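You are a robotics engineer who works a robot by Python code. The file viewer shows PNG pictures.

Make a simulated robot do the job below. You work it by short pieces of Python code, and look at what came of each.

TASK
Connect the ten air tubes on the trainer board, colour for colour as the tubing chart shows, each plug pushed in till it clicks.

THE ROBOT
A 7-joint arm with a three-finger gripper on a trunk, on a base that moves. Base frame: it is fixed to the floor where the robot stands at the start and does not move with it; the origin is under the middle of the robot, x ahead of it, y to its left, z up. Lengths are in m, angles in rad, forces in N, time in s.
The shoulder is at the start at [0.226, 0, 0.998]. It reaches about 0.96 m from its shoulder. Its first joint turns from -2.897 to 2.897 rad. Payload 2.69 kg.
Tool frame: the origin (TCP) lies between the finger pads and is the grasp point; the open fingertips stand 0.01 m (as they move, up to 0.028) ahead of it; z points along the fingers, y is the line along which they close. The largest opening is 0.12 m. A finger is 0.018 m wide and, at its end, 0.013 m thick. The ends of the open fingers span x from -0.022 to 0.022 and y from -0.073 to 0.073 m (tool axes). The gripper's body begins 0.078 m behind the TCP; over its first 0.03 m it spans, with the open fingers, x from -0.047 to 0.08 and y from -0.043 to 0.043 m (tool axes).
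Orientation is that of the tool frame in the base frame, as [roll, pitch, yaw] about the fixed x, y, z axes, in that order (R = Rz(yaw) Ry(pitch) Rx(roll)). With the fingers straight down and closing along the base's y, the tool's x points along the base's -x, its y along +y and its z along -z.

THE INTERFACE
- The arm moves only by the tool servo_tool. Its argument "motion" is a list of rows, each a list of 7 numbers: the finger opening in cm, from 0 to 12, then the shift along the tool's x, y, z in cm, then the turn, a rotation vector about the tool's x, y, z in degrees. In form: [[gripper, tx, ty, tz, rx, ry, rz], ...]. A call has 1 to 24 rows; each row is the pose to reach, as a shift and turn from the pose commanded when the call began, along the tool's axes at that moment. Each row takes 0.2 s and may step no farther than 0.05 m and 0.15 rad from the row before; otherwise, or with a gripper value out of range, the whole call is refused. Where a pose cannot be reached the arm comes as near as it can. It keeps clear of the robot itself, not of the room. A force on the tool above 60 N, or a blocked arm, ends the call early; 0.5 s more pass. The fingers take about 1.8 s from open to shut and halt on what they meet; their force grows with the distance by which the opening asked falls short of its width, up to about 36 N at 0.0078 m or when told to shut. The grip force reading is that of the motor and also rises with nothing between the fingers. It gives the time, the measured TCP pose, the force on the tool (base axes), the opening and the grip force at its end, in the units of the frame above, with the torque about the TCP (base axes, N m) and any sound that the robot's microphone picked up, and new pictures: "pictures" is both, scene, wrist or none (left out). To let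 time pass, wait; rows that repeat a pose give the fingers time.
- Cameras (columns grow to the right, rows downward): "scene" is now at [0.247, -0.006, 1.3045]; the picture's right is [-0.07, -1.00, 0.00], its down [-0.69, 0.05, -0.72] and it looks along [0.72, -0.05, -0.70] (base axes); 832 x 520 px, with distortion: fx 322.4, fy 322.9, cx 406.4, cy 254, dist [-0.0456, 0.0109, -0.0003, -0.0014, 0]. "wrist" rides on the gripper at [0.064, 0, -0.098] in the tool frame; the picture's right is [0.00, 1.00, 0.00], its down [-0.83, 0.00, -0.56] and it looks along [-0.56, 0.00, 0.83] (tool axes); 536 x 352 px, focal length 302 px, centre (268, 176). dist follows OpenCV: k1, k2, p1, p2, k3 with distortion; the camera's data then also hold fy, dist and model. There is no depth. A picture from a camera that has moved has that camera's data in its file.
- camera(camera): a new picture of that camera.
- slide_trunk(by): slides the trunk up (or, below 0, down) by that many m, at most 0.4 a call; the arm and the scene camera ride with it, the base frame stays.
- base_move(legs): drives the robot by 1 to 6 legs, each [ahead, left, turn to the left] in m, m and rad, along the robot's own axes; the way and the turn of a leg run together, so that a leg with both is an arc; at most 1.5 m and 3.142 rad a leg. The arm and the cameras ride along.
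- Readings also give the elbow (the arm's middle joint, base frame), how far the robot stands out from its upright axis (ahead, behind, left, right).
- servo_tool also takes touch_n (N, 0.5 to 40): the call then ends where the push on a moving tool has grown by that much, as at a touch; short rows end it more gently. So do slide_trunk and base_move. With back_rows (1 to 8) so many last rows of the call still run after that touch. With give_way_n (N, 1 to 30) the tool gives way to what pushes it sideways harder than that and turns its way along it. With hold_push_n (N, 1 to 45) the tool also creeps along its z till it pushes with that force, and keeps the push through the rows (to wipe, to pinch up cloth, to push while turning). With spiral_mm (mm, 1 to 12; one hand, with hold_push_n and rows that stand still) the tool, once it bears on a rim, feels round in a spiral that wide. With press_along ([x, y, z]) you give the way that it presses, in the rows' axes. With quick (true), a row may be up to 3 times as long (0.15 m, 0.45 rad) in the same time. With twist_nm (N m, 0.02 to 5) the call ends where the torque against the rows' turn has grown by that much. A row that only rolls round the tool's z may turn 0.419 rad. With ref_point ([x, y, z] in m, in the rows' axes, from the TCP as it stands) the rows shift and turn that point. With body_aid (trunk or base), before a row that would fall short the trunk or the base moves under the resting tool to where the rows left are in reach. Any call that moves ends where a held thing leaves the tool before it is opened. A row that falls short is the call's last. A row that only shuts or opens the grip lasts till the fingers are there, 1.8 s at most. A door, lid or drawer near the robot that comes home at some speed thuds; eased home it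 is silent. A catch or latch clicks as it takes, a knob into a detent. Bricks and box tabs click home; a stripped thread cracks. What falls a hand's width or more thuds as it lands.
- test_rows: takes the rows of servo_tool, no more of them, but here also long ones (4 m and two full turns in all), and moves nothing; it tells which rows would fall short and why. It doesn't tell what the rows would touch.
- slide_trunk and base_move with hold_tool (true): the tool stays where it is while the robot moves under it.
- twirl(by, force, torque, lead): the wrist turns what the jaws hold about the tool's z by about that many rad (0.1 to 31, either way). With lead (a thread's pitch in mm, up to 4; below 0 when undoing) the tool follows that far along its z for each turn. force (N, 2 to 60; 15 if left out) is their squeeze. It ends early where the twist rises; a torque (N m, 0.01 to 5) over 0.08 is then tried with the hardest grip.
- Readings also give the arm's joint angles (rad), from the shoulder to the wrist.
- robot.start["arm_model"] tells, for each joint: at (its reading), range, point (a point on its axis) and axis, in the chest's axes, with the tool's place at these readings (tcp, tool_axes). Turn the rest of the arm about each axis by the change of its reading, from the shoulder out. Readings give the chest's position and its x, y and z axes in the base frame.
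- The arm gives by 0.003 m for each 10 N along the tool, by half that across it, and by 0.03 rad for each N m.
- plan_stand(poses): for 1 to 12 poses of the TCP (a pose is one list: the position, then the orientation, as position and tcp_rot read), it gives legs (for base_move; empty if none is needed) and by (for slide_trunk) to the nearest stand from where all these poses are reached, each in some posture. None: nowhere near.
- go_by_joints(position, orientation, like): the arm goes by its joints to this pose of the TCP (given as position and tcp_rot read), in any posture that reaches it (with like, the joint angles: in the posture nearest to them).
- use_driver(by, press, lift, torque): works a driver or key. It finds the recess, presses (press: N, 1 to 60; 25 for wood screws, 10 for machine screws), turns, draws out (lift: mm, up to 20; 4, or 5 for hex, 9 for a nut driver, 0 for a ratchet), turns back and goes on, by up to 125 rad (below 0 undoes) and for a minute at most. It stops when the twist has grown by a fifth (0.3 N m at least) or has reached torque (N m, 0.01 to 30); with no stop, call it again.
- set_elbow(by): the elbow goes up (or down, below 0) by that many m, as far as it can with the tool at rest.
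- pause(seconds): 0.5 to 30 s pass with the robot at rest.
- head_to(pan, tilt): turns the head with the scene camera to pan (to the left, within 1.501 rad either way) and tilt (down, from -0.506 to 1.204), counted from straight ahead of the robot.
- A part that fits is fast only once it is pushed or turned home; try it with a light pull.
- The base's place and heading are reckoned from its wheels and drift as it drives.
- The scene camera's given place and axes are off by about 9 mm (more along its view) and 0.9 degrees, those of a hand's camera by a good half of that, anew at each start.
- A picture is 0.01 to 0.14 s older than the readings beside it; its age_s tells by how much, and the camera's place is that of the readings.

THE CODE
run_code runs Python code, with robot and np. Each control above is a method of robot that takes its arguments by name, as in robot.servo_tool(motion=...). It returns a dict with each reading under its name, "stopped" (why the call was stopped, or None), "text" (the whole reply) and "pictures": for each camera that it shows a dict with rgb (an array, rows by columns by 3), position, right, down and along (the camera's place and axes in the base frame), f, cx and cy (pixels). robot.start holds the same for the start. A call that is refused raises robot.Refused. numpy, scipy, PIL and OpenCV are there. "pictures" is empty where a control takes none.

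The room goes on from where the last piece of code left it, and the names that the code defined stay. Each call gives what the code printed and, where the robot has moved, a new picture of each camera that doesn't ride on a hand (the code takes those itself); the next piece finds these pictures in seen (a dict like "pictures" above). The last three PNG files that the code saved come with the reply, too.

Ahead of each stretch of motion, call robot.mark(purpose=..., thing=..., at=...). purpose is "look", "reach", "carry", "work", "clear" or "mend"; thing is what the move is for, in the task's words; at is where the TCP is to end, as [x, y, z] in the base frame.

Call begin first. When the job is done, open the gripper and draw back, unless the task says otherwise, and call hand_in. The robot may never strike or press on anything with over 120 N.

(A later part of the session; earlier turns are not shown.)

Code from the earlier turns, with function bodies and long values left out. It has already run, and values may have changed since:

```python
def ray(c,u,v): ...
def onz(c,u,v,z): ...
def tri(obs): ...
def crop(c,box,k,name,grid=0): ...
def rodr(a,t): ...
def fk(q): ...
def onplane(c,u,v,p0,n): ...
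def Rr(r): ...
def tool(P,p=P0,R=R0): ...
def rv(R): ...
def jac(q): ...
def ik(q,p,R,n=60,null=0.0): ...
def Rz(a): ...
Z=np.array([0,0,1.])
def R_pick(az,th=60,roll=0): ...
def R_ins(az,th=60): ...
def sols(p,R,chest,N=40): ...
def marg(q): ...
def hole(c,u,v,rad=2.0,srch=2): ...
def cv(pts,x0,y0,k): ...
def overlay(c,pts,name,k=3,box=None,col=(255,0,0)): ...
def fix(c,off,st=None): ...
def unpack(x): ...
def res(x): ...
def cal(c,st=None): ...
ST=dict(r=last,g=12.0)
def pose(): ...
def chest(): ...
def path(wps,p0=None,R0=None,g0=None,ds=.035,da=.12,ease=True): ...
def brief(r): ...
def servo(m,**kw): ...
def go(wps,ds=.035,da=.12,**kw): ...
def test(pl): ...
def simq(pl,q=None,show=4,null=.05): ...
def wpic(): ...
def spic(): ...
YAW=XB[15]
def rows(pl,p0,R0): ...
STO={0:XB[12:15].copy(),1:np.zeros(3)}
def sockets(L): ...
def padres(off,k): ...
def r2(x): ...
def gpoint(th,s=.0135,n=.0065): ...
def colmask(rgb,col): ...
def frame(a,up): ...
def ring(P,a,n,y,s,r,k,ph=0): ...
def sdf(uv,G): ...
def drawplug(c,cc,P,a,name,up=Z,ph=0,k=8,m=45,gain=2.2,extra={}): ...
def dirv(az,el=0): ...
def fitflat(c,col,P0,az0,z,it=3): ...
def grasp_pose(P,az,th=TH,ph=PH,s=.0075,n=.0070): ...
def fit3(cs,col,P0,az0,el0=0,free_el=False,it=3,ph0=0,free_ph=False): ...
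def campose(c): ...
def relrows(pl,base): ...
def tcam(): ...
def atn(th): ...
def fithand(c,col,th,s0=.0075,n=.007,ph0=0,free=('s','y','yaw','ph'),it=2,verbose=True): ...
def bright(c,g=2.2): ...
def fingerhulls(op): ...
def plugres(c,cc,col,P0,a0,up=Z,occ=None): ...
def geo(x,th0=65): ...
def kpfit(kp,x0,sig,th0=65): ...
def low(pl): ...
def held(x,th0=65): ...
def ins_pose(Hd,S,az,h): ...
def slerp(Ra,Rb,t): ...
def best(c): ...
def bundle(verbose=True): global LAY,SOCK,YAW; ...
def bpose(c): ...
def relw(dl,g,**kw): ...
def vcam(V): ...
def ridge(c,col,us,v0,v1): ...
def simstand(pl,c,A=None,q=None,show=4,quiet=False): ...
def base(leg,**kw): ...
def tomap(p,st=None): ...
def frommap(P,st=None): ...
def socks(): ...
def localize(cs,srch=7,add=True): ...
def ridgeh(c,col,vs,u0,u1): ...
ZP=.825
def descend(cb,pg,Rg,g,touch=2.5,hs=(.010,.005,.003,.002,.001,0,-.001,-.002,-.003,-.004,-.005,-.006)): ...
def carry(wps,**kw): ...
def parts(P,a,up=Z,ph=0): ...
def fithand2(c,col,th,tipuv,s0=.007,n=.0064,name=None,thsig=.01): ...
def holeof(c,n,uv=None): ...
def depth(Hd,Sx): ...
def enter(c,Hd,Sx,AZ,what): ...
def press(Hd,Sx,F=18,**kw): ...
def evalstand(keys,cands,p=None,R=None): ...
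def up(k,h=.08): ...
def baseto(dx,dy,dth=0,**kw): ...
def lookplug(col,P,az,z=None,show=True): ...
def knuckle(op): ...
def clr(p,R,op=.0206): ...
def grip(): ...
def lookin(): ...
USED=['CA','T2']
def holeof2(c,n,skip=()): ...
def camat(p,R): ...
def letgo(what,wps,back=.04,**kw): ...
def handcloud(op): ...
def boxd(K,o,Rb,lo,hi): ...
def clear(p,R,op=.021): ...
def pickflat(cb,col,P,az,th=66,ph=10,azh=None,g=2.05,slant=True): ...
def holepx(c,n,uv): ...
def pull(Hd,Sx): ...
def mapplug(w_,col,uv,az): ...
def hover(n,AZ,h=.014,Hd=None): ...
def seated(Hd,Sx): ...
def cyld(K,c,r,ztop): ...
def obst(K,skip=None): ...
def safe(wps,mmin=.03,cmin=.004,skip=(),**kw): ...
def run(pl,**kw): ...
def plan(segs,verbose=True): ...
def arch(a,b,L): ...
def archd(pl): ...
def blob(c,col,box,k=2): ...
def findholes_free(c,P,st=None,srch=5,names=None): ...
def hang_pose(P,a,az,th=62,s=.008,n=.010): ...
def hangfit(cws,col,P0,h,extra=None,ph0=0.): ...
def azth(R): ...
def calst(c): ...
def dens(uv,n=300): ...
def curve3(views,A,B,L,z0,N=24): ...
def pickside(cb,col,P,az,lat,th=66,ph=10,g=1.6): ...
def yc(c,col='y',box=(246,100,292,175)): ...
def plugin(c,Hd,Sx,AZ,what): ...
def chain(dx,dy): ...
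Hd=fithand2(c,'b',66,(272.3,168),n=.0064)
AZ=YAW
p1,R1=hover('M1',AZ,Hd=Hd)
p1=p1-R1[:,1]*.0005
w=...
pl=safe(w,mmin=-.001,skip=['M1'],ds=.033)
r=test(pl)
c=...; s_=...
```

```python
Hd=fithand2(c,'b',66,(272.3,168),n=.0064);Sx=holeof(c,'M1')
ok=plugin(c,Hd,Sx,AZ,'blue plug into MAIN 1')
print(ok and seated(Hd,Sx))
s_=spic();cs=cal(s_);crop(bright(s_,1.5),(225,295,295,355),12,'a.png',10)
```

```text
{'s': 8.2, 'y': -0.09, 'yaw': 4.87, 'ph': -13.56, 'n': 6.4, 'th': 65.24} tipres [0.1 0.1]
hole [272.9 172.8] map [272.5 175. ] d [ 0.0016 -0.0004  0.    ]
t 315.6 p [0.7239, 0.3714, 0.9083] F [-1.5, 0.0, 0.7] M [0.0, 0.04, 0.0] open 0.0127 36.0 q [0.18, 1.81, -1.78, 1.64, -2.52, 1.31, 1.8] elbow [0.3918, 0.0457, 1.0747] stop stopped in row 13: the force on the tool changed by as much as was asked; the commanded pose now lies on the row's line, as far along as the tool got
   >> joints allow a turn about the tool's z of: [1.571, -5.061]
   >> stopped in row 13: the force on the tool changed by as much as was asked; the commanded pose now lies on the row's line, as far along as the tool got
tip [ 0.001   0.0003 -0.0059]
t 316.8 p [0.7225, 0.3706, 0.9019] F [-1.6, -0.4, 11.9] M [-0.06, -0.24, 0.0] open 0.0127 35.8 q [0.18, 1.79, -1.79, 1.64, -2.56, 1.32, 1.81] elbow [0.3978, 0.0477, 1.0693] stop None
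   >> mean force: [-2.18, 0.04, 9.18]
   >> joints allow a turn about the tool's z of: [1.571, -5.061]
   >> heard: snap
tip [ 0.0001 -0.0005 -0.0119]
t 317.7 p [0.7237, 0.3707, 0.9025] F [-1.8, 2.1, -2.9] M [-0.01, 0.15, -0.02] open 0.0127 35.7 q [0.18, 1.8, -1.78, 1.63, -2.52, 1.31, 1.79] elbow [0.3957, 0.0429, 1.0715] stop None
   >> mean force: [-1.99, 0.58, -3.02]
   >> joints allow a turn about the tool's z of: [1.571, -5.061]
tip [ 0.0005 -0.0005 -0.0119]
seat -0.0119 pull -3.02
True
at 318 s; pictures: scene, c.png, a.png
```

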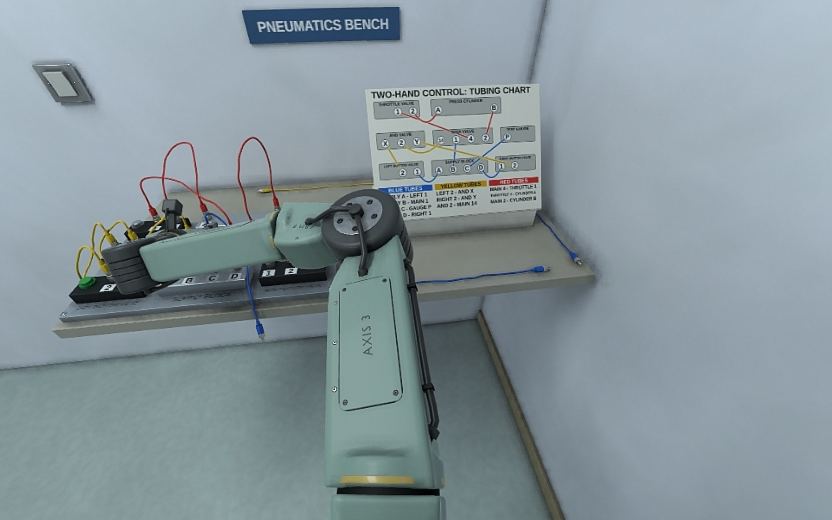

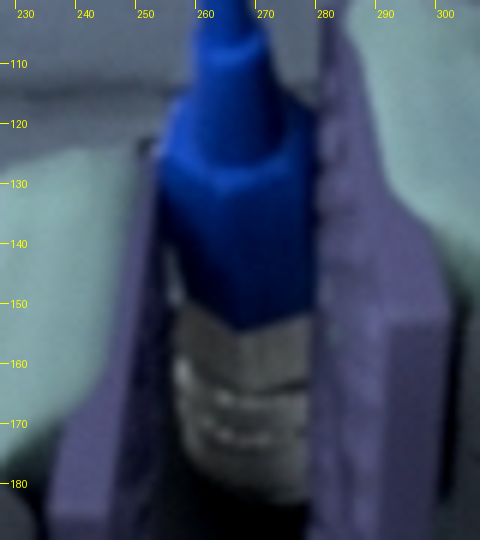

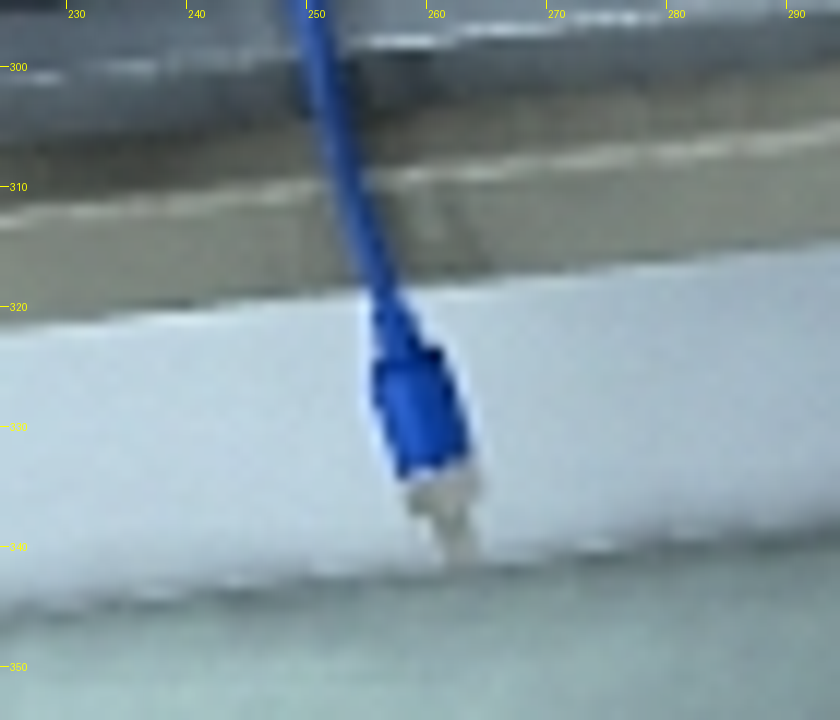

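```python
USED.append('M1')
E0=frommap([.489,-.448,.819]);dY=dirv(YAW-STO[ST['stand']][2])
for off in (0,-.01,-.02,-.03,-.04):
    Pg=onplane(cs,258.3,324.6,E0+dY*off,dY);o,d=ray(cs,262.8,341);t=(Pg-o)@d;q=np.linalg.norm(o+t*d-Pg)
    print(off,Pg.round(4),'perp',round(q,4),((o+t*d-Pg)/q).round(2))
print(onplane(cs,253,310,E0,dY),onplane(cs,256,319,E0,dY))
```

```text
0 [0.556  0.2813 0.7693] perp 0.0353 [-0.75 -0.14 -0.65]
-0.01 [0.5454 0.2768 0.7812] perp 0.0346 [-0.75 -0.14 -0.65]
-0.02 [0.5349 0.2723 0.7931] perp 0.0338 [-0.75 -0.14 -0.65]
-0.03 [0.5244 0.2679 0.8049] perp 0.033 [-0.75 -0.14 -0.65]
-0.04 [0.5139 0.2634 0.8168] perp 0.0322 [-0.75 -0.14 -0.65]
[0.5556 0.278  0.8155] [0.5559 0.2805 0.7876]
at 318 s; pictures: none, as the robot has not moved
```

```python
Pg=np.array([.535,.272,.793]);ag=np.array([-.58,-.10,-.81]);ag/=np.linalg.norm(ag);AZh=.1
pg,Rg=hang_pose(Pg,ag,AZh,n=.012);at,nt=atn(62);nw=Rg@nt;p,R=pose()
plook=pg+nw*.04
pl=letgo('blue plug in MAIN 1',[((.60,.36,.975),slerp(R,Rg,.25),2.3),((.505,.30,.93),slerp(R,Rg,.8),2.4),(plook,Rg,2.4)],skip=['M1'])
print(plook,clear(pg,Rg)['table'])
robot.mark(purpose='reach',thing='first blue tube, other plug (for SUPPLY B)',at=pg.tolist())
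run(pl);c=wpic();crop(bright(c,1.3),(0,0,536,352),2.5,'a.png',20);s2=spic();crop(bright(s2,1.5),(225,295,295,355),12,'c.png',10)
```

```text
rows 13 margin 0.24 err 0.0 elb [ 0.34 -0.09  1.06] [0.39 0.04 1.12] q [ 0.59  1.73 -1.52  2.23 -1.87  1.52  1.48] 
   hand {'blocks': 0.0143, 'sock': 0.0239, 'plugs': 0.0146, 'table': 0.0327} arm {}
t 318.5 p [0.7243, 0.3711, 0.904] F [0.2, 0.6, 0.1] M [-0.02, -0.01, 0.01] open 0.0232 0.1 q [0.18, 1.8, -1.78, 1.63, -2.54, 1.32, 1.8] elbow [0.3937, 0.0471, 1.074] stop None
   >> joints allow a turn about the tool's z of: [1.571, -5.061]
[0.485  0.269  0.8313] 0.0011
t 321.6 p [0.4851, 0.2691, 0.8322] F [-0.5, 0.7, -0.4] M [0.01, 0.0, -0.01] open 0.0232 0.0 q [0.59, 1.71, -1.51, 2.23, -1.88, 1.54, 1.47] elbow [0.3462, -0.0902, 1.0516] stop None
   >> joints allow a turn about the tool's z of: [1.745, -4.538]
at 322 s; pictures: scene, a.png, c.png
```

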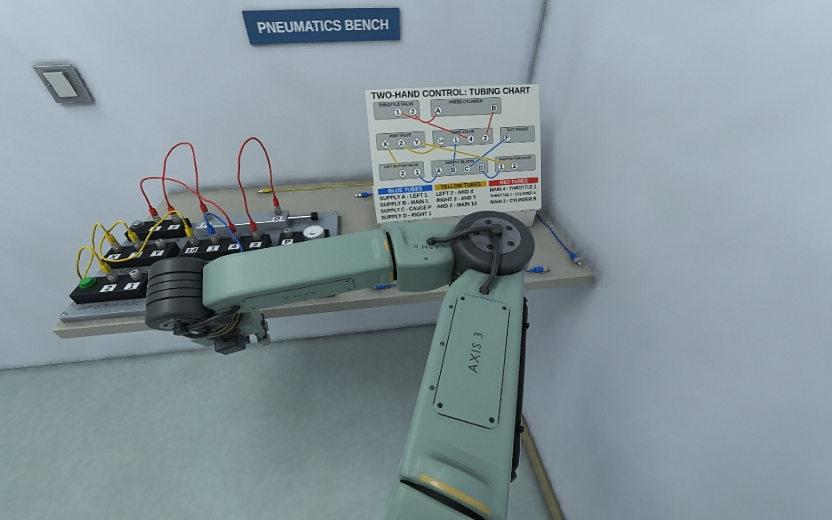

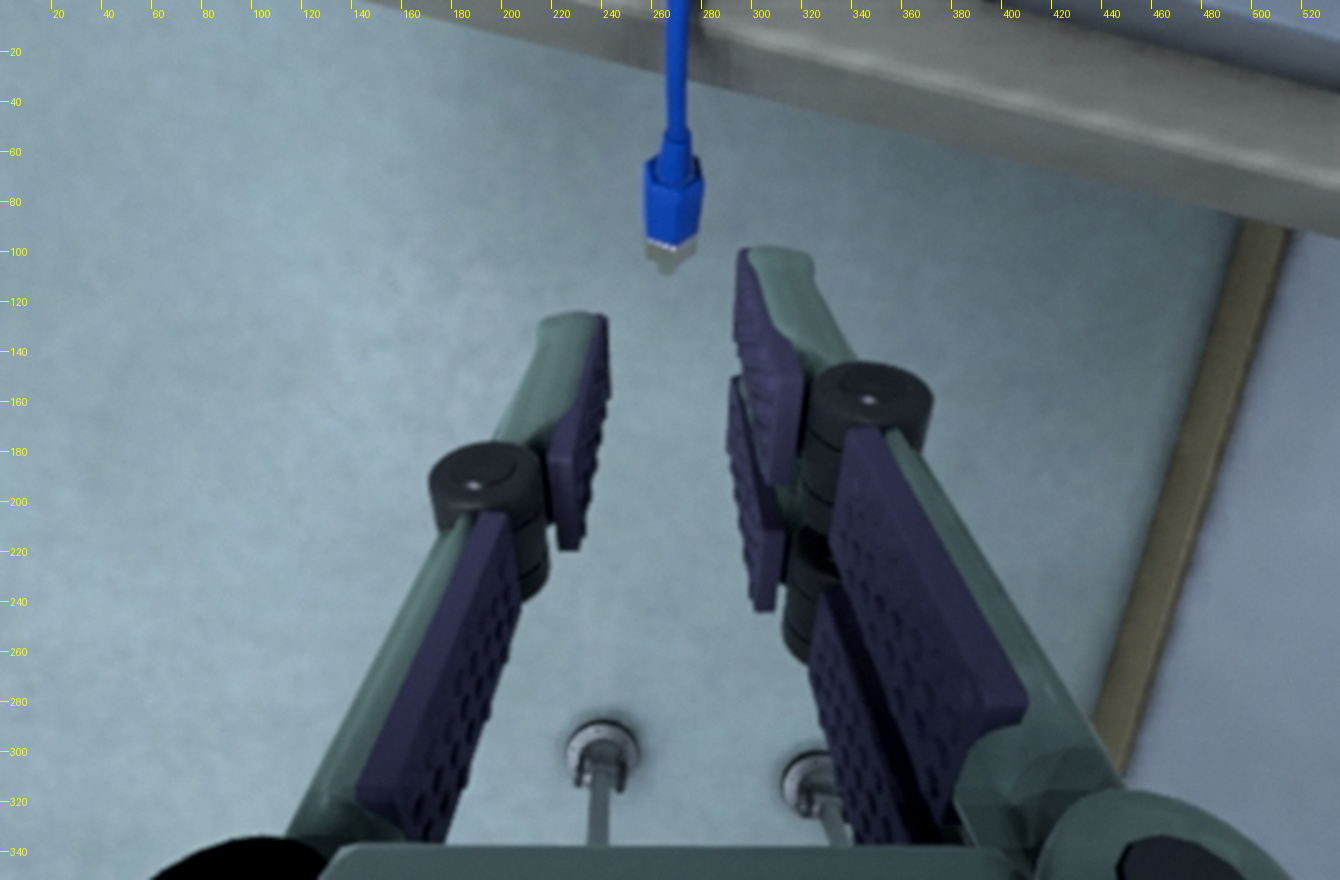

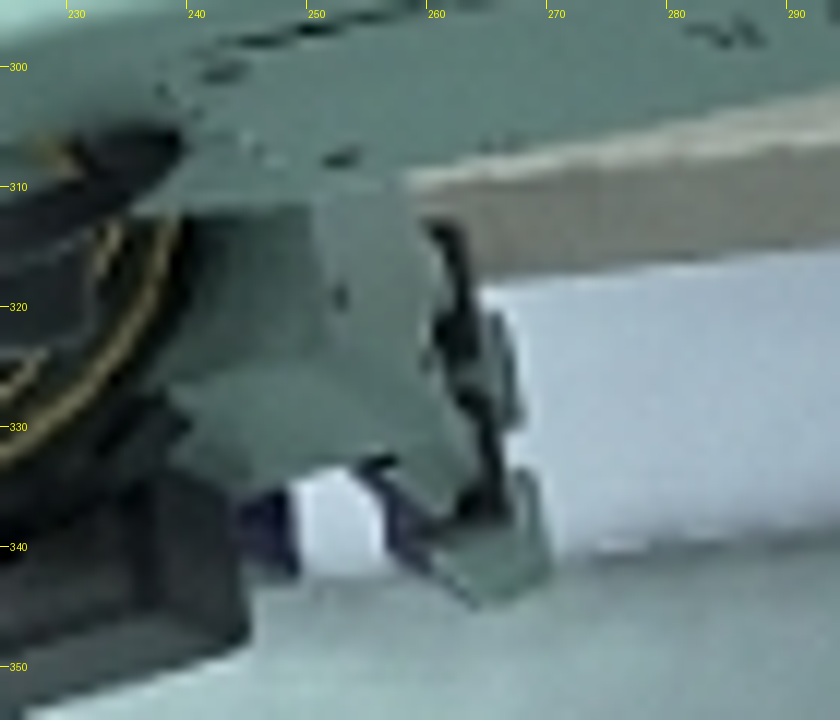

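```python
c=wpic();cw1=best(c);cc1=cal(cw1);crop(bright(c,1.4),(230,30,310,120),10,'b.png',10)
Pr,e1=tri([(cs,258.3,324.6),(cc1,269.2,66.5)]);Pt,e2=tri([(cs,262.8,341),(cc1,266.2,106.5)])
print(Pr,e1,Pt,e2,np.linalg.norm(Pt-Pr),(Pt-Pr)/np.linalg.norm(Pt-Pr),'depth',(Pr-cc1['position'])@cc1['along'])
for uv in [(240,1),(300,15),(380,34)]: X=onz(cc1,*uv,.819);print('edge',X.round(4),((X-E0)@dY).round(4))
a1=(Pt-Pr)/np.linalg.norm(Pt-Pr)
drawplug(cw1,cc1,Pr,a1,'c.png',up=nw,m=45,k=9,gain=1.4,ph=0.5)
```

```text
[0.5353 0.2721 0.7929] [0.0004, 0.0004] [0.5177 0.2705 0.7615] [0.0007, 0.0007] 0.03603828334583574 [-0.487  -0.0436 -0.8723] depth 0.15656886189871885
edge [0.5547 0.2878 0.819 ] -0.002
edge [0.5524 0.2619 0.819 ] -0.0015
edge [0.5492 0.226  0.819 ] -0.0011
at 322 s; pictures: b.png, c.png
```

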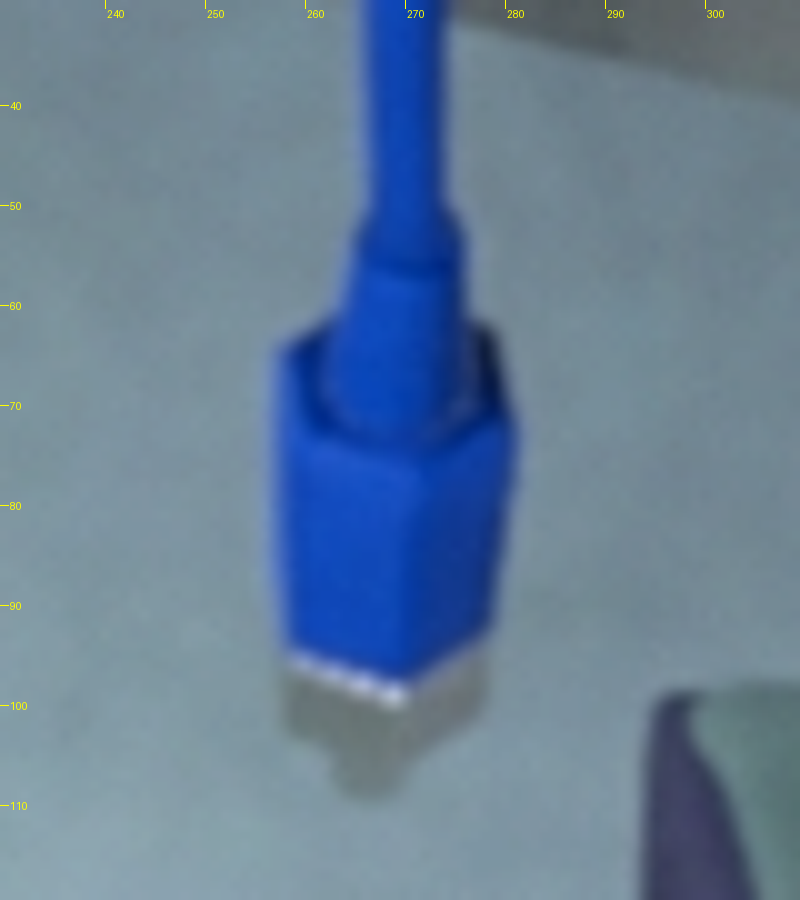

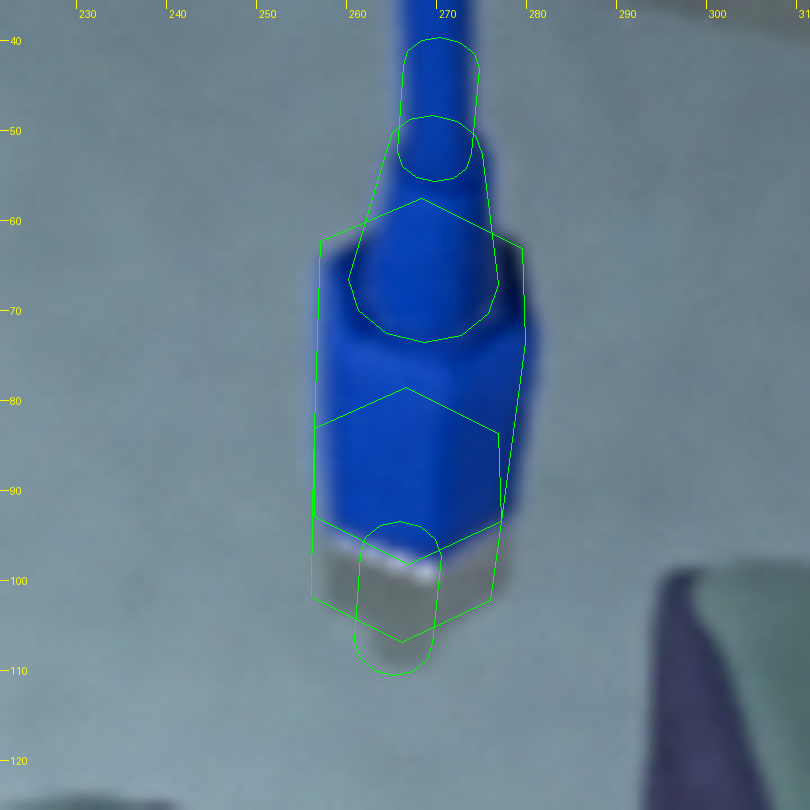

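```python
Pm=Pr+[0,-.0005,0];AZh=-.02;pg,Rg=hang_pose(Pm,a1,AZh,s=.0075,n=.011);nw=Rg@nt;print(clear(pg,Rg,.021)['table'])
robot.mark(purpose='reach',thing='first blue tube, other plug (for SUPPLY B)',at=pg.tolist())
run(safe([(pg+nw*.018,Rg,2.4),(pg,Rg,2.05)],ds=.014,cmin=.0025),touch_n=4)
c=wpic();cw3=best(c);cc3=cal(cw3)
drawplug(cw3,cc3,Pm,a1,'b.png',up=nw,m=45,k=9,gain=1.5,ph=0.2)
```

```text
0.0045
rows 5 margin 0.33 err 0.0 elb [ 0.35 -0.09  1.05] [ 0.36 -0.07  1.05] q [ 0.53  1.72 -1.63  2.2  -2.06  1.53  1.64] 
   hand {'plate': 0.0266, 'table': 0.0045} arm {}
t 323.6 p [0.5141, 0.2731, 0.8051] F [0.0, -0.3, 0.0] M [-0.03, 0.0, 0.0] open 0.0213 0.0 q [0.52, 1.7, -1.62, 2.19, -2.06, 1.55, 1.63] elbow [0.3607, -0.0692, 1.0415] stop None
   >> joints allow a turn about the tool's z of: [1.745, -4.712]
at 324 s; pictures: scene, b.png
```

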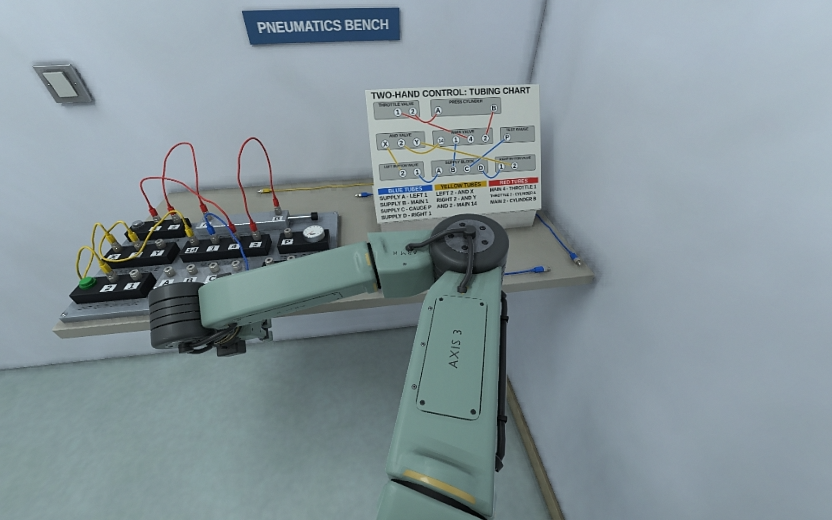

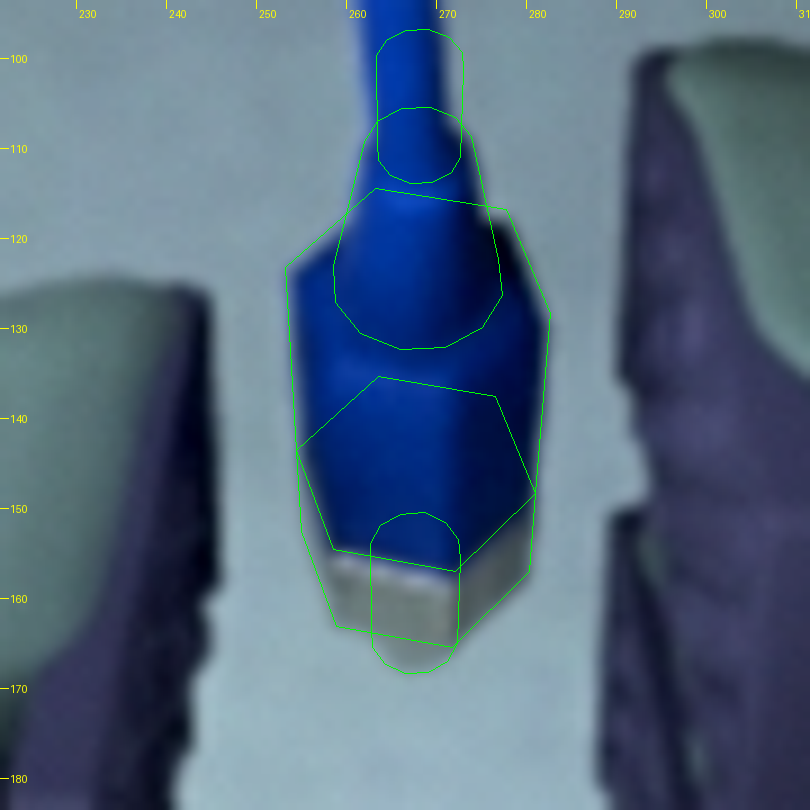

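```python
c=grip()
Hd=fithand2(c,'b',62,(267.3,168.3),n=.011)
AZ=YAW+.1;p1,R1=hover('B',AZ,Hd=Hd);p1=p1-R1[:,1]*.0015;p0,R0=pose()
pl=safe([(p0+[-.015,0,.05],R0,0),((.52,.32,.97),slerp(R0,R1,.5),0),((.585,.38,1.06),slerp(R0,R1,.9),0),(p1+Z*.06-dirv(AZ)*.003,R1,0),(p1,R1,0)],skip=['B'],mmin=0)
robot.mark(purpose='carry',thing='first blue tube, other plug to SUPPLY B',at=p1.tolist())
run(pl);c=lookin()
```

```text
t 324.4 p [0.514, 0.273, 0.8056] F [-0.1, 0.3, 0.1] M [-0.01, -0.01, -0.01] open 0.0136 30.6 q [0.52, 1.7, -1.62, 2.19, -2.06, 1.55, 1.63] elbow [0.3607, -0.0692, 1.0415] stop None
   >> mean force: [0.01, -0.15, 0.17]
   >> joints allow a turn about the tool's z of: [1.745, -4.712]
{'s': 5.86, 'y': 0.11, 'yaw': -0.02, 'ph': 6.37, 'n': 11.0, 'th': 60.67} tipres [0.  0.1]
rows 15 margin 0.17 err 0.0 elb [ 0.35 -0.07  1.05] [0.39 0.03 1.15] q [ 0.22  1.81 -1.63  1.89 -2.42  1.51  1.68] 
   hand {'plate': 0.0259, 'blocks': 0.0338, 'sock': 0.0257, 'table': 0.0125} arm {}
t 327.7 p [0.6255, 0.394, 0.9284] F [-0.4, 0.5, 0.1] M [0.01, -0.03, 0.01] open 0.0134 35.8 q [0.22, 1.82, -1.63, 1.9, -2.42, 1.52, 1.69] elbow [0.3884, 0.0345, 1.0848] stop None
   >> joints allow a turn about the tool's z of: [1.745, -4.887]
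at 328 s; pictures: scene, c.png, a.png, b.png
```

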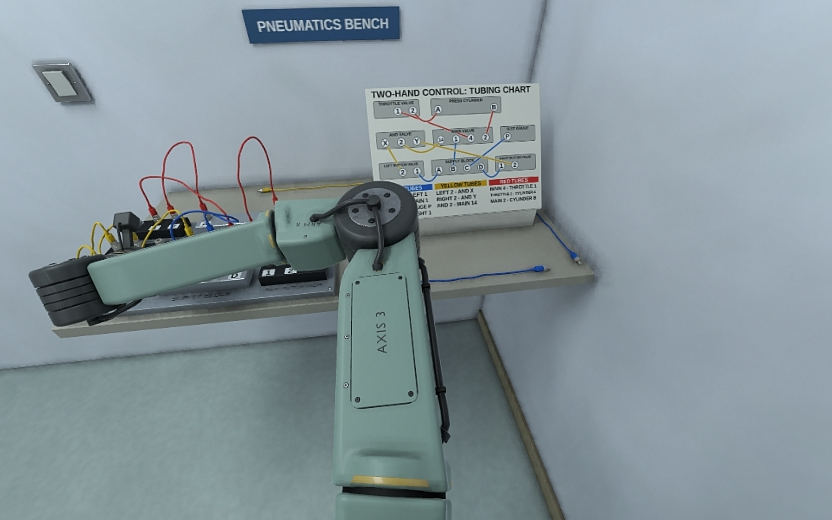

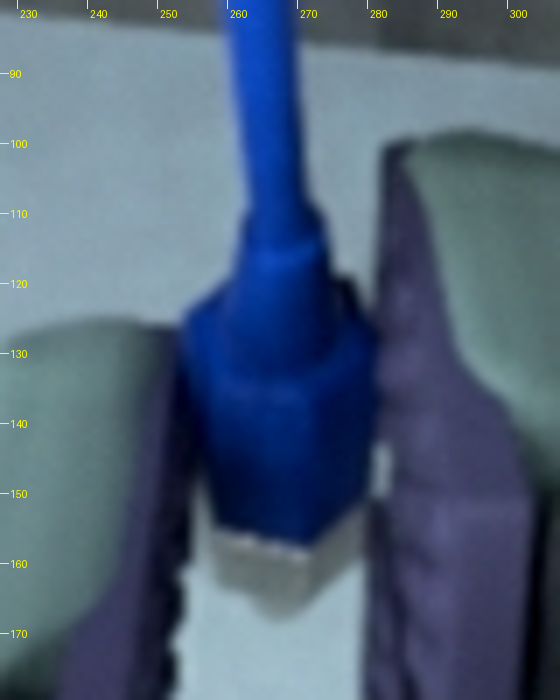

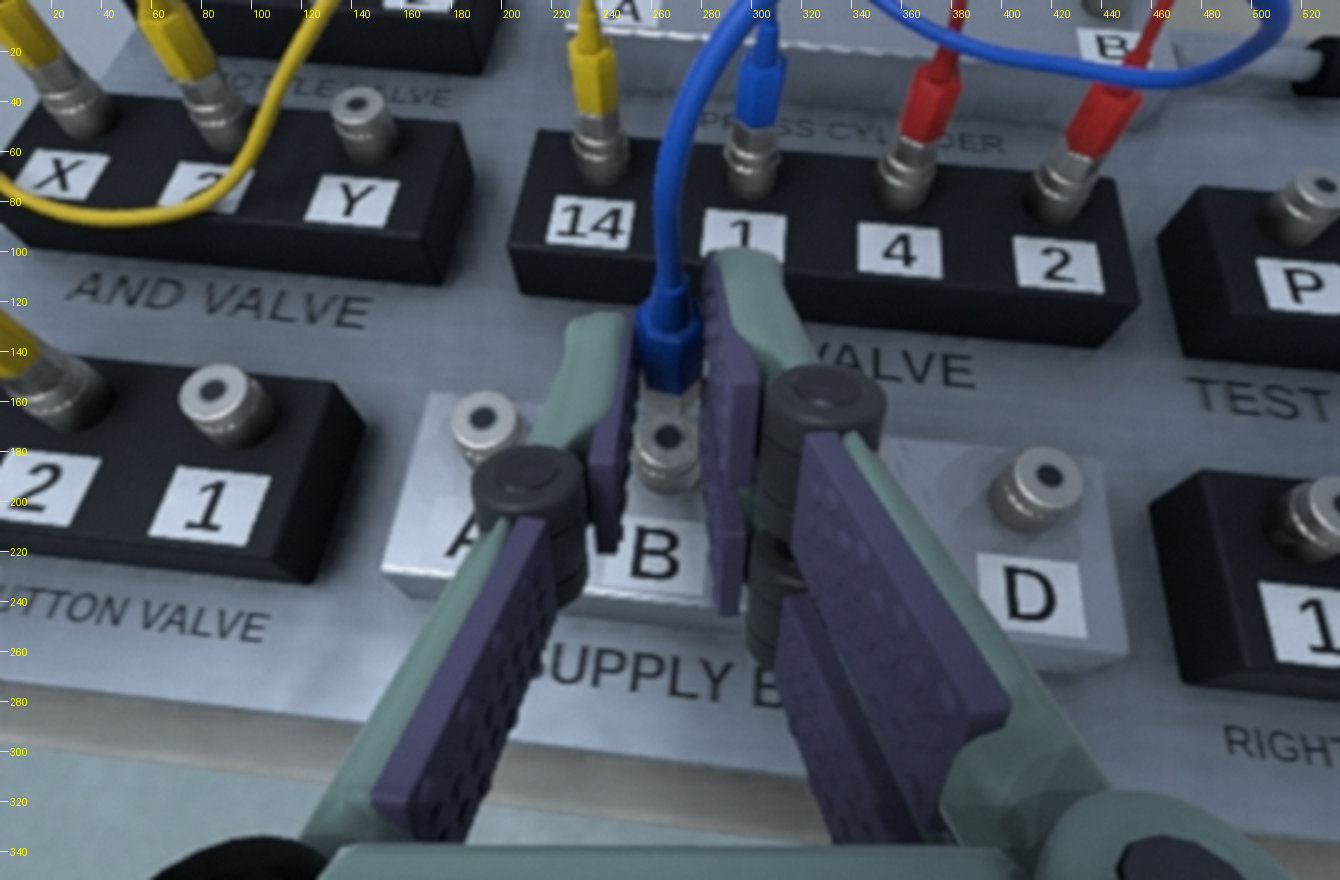

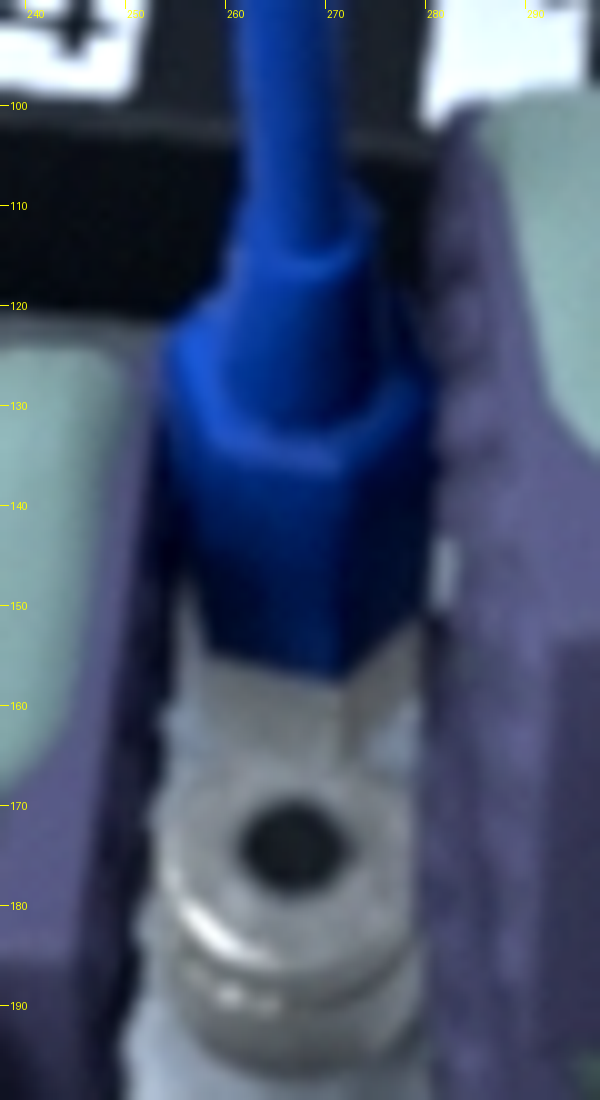

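```python
Hd=fithand2(c,'b',62,(267.4,167.9),n=.0103);Sx=holeof(c,'B')
ok=plugin(c,Hd,Sx,AZ,'blue plug into SUPPLY B')
print(ok and seated(Hd,Sx))
```

```text
{'s': 5.06, 'y': -0.11, 'yaw': 0.42, 'ph': 15.1, 'n': 10.3, 'th': 62.1} tipres [0.  0.1]
hole [266.7 174.6] map [266.8 177.1] d [0.0017 0.0001 0.    ]
t 330.5 p [0.6252, 0.3939, 0.9095] F [0.1, -0.7, -1.3] M [0.01, -0.01, -0.02] open 0.0134 36.0 q [0.22, 1.79, -1.67, 1.92, -2.49, 1.5, 1.73] elbow [0.3894, 0.0307, 1.0686] stop stopped in row 12: the force on the tool changed by as much as was asked; the commanded pose now lies on the row's line, as far along as the tool got
   >> joints allow a turn about the tool's z of: [1.571, -4.887]
   >> stopped in row 12: the force on the tool changed by as much as was asked; the commanded pose now lies on the row's line, as far along as the tool got
tip [-0.0003 -0.0001 -0.0037]
t 331.7 p [0.6249, 0.3928, 0.903] F [0.2, -0.2, 15.0] M [0.0, -0.37, 0.03] open 0.0134 36.0 q [0.22, 1.78, -1.69, 1.92, -2.52, 1.51, 1.75] elbow [0.3952, 0.0344, 1.0667] stop None
   >> mean force: [-0.03, -0.03, 9.55]
   >> joints allow a turn about the tool's z of: [1.571, -5.061]
   >> heard: snap
tip [ 0.0001 -0.0011 -0.0097]
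t 332.6 p [0.6247, 0.3928, 0.9034] F [-1.1, -1.2, -6.4] M [-0.01, 0.17, -0.07] open 0.0134 36.1 q [0.22, 1.78, -1.67, 1.91, -2.49, 1.5, 1.72] elbow [0.3899, 0.0314, 1.0679] stop None
   >> mean force: [0.57, 0.53, -5.23]
   >> joints allow a turn about the tool's z of: [1.571, -4.887]
tip [-0.0011 -0.0012 -0.01  ]
seat -0.01 pull -5.23
True
at 333 s; pictures: scene, c.png
```

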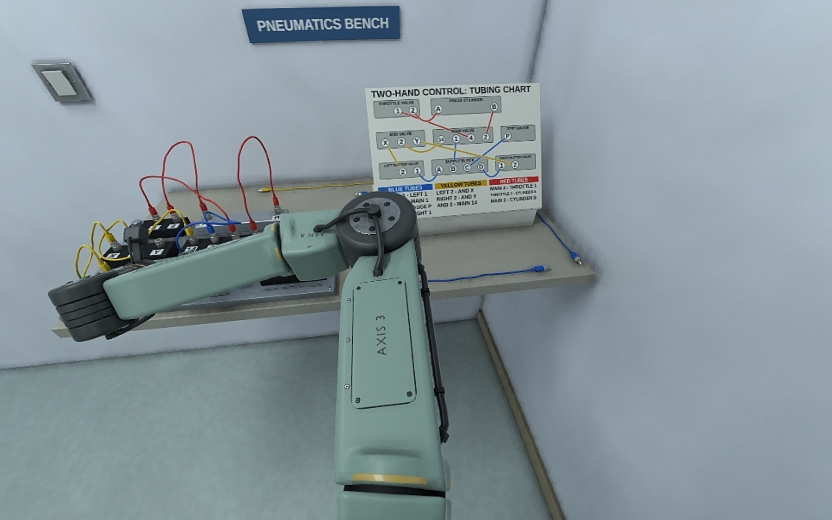

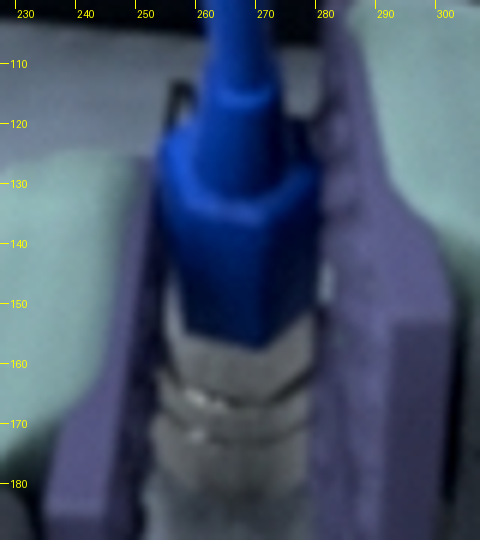

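```python
USED.append('B')
PB3=frommap([.5567,.0198,ZP]);azB3=1.484-STO[ST['stand']][2]
pg,Rg=grasp_pose(PB3,azB3,66,10,s=.008,n=.0068);p,R=pose()
pl=letgo('blue plug in SUPPLY B',[((.555,.27,.975),slerp(R,Rg,.3),2.2),((.555,.09,.955),slerp(R,Rg,.78),2.05),(pg+Z*.055,Rg,2.05),(pg+Z*.022,Rg,2.05)],skip=['B'],da=.135)
robot.mark(purpose='reach',thing='second blue tube (SUPPLY C - GAUGE P)',at=pg.tolist())
run(pl);cb,P,az=lookplug('b',PB3,azB3);s_=spic();crop(bright(s_,1.3),(60,130,360,340),4,'c.png',20)
```

```text
rows 21 margin 0.25 err 0.0 elb [ 0.25 -0.2   1.02] [0.39 0.03 1.09] q [ 1.    1.62 -1.4   1.48 -1.08  1.67  2.18] 
   hand {'blocks': 0.0173, 'sock': 0.0208, 'table': 0.0225} arm {}
t 333.4 p [0.6264, 0.3938, 0.9055] F [0.7, -0.7, 0.5] M [0.01, 0.02, 0.0] open 0.0225 0.0 q [0.22, 1.78, -1.67, 1.91, -2.49, 1.5, 1.73] elbow [0.391, 0.0341, 1.0696] stop None
   >> joints allow a turn about the tool's z of: [1.571, -4.887]
t 338.0 p [0.5541, 0.0112, 0.871] F [0.1, -0.7, -0.8] M [0.0, 0.01, 0.0] open 0.0209 0.0 q [1.0, 1.58, -1.36, 1.48, -1.12, 1.7, 2.2] elbow [0.2495, -0.1972, 1.0077] stop None
   >> joints allow a turn about the tool's z of: [1.222, -5.236]
plug [0.5536 0.011  0.825 ] 1.473 e 0.065
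at 338 s; pictures: scene, a.png, b.png, c.png
```

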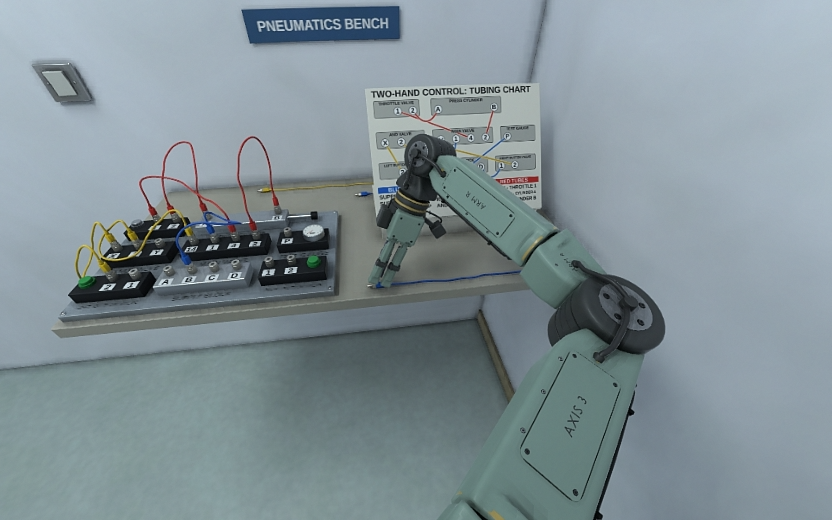

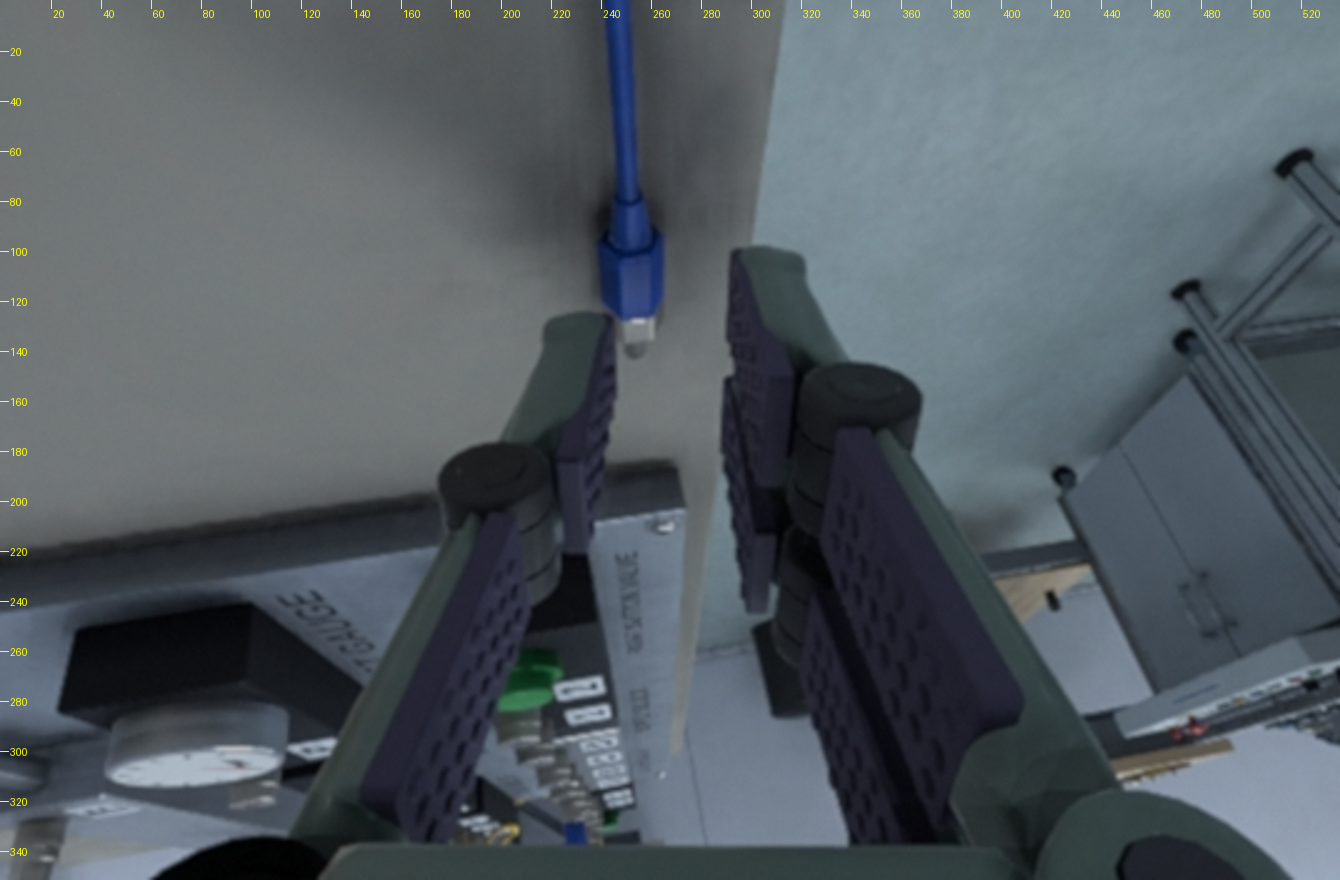

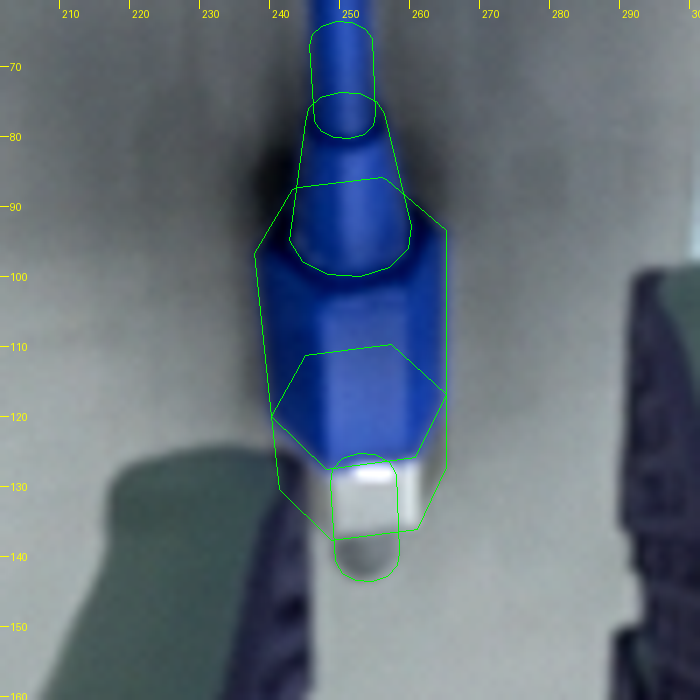

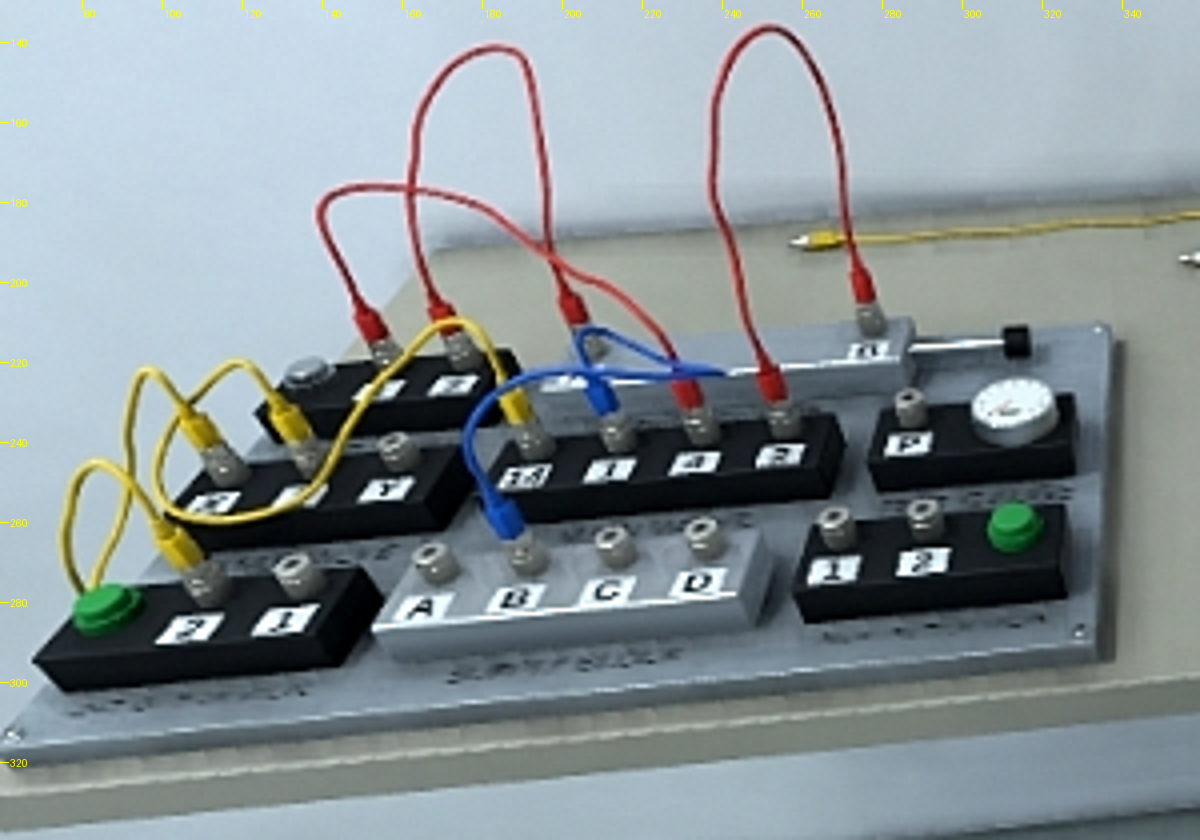

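```python
robot.mark(purpose='reach',thing='second blue tube (SUPPLY C - GAUGE P)',at=grasp_pose(P,az,66,10,s=.008,n=.0068)[0].tolist())
c=pickflat(cb,'b',P,az,slant=False)
AZ=YAW+.15;p1,R1=hover('P',AZ);p0,R0=pose()
pl=safe([(p0+Z*.04,R0,0),((.595,.06,.95),slerp(R0,R1,.45),0),((.65,.15,.965),slerp(R0,R1,.85),0),(p1+Z*.015-dirv(AZ)*.015,R1,0),(p1,R1,0)],skip=['P'],cmin=-.002,da=.135)
robot.mark(purpose='carry',thing='second blue tube, to GAUGE P',at=p1.tolist())
run(pl);c=lookin()
```

```text
t 340.5 p [0.56, 0.0117, 0.852] F [-0.4, -0.3, 0.3] M [-0.02, -0.01, -0.01] open 0.0209 0.1 q [0.99, 1.56, -1.38, 1.48, -1.15, 1.68, 2.18] elbow [0.2494, -0.1976, 0.995] stop stopped in row 9: the force on the tool changed by as much as was asked; the commanded pose now lies on the row's line, as far along as the tool got
   >> joints allow a turn about the tool's z of: [1.222, -5.236]
   >> stopped in row 9: the force on the tool changed by as much as was asked; the commanded pose now lies on the row's line, as far along as the tool got
touch dz -0.0003
{'s': 8.049, 'y': 0.398, 'yaw': -0.298, 'ph': -13.197, 'n': 6.6, 'th': 66.005, 'e': 0.088}
t 341.2 p [0.56, 0.0118, 0.8519] F [-0.3, 0.4, 0.6] M [0.03, -0.01, 0.01] open 0.0136 32.1 q [0.99, 1.56, -1.38, 1.48, -1.15, 1.68, 2.18] elbow [0.2494, -0.1976, 0.995] stop None
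   >> mean force: [-0.17, -0.18, -0.18]
   >> joints allow a turn about the tool's z of: [1.222, -5.236]
rows 21 margin 0.28 err 0.0 elb [ 0.25 -0.2   1.01] [ 0.31 -0.13  1.1 ] q [ 0.74  1.7  -1.58  1.98 -2.59  1.09  1.5 ] 
   hand {'gauge': 0.0243, 'button': 0.0395, 'blocks': 0.033, 'sock': 0.0397, 'table': 0.0194} arm {}
t 345.9 p [0.7033, 0.2014, 0.9294] F [-1.1, -0.4, -0.3] M [-0.02, 0.02, -0.01] open 0.0125 36.1 q [0.74, 1.78, -1.63, 1.98, -2.58, 1.05, 1.57] elbow [0.3095, -0.1333, 1.064] stop None
   >> joints allow a turn about the tool's z of: [2.094, -4.887]
at 346 s; pictures: scene, c.png, a.png, b.png
```

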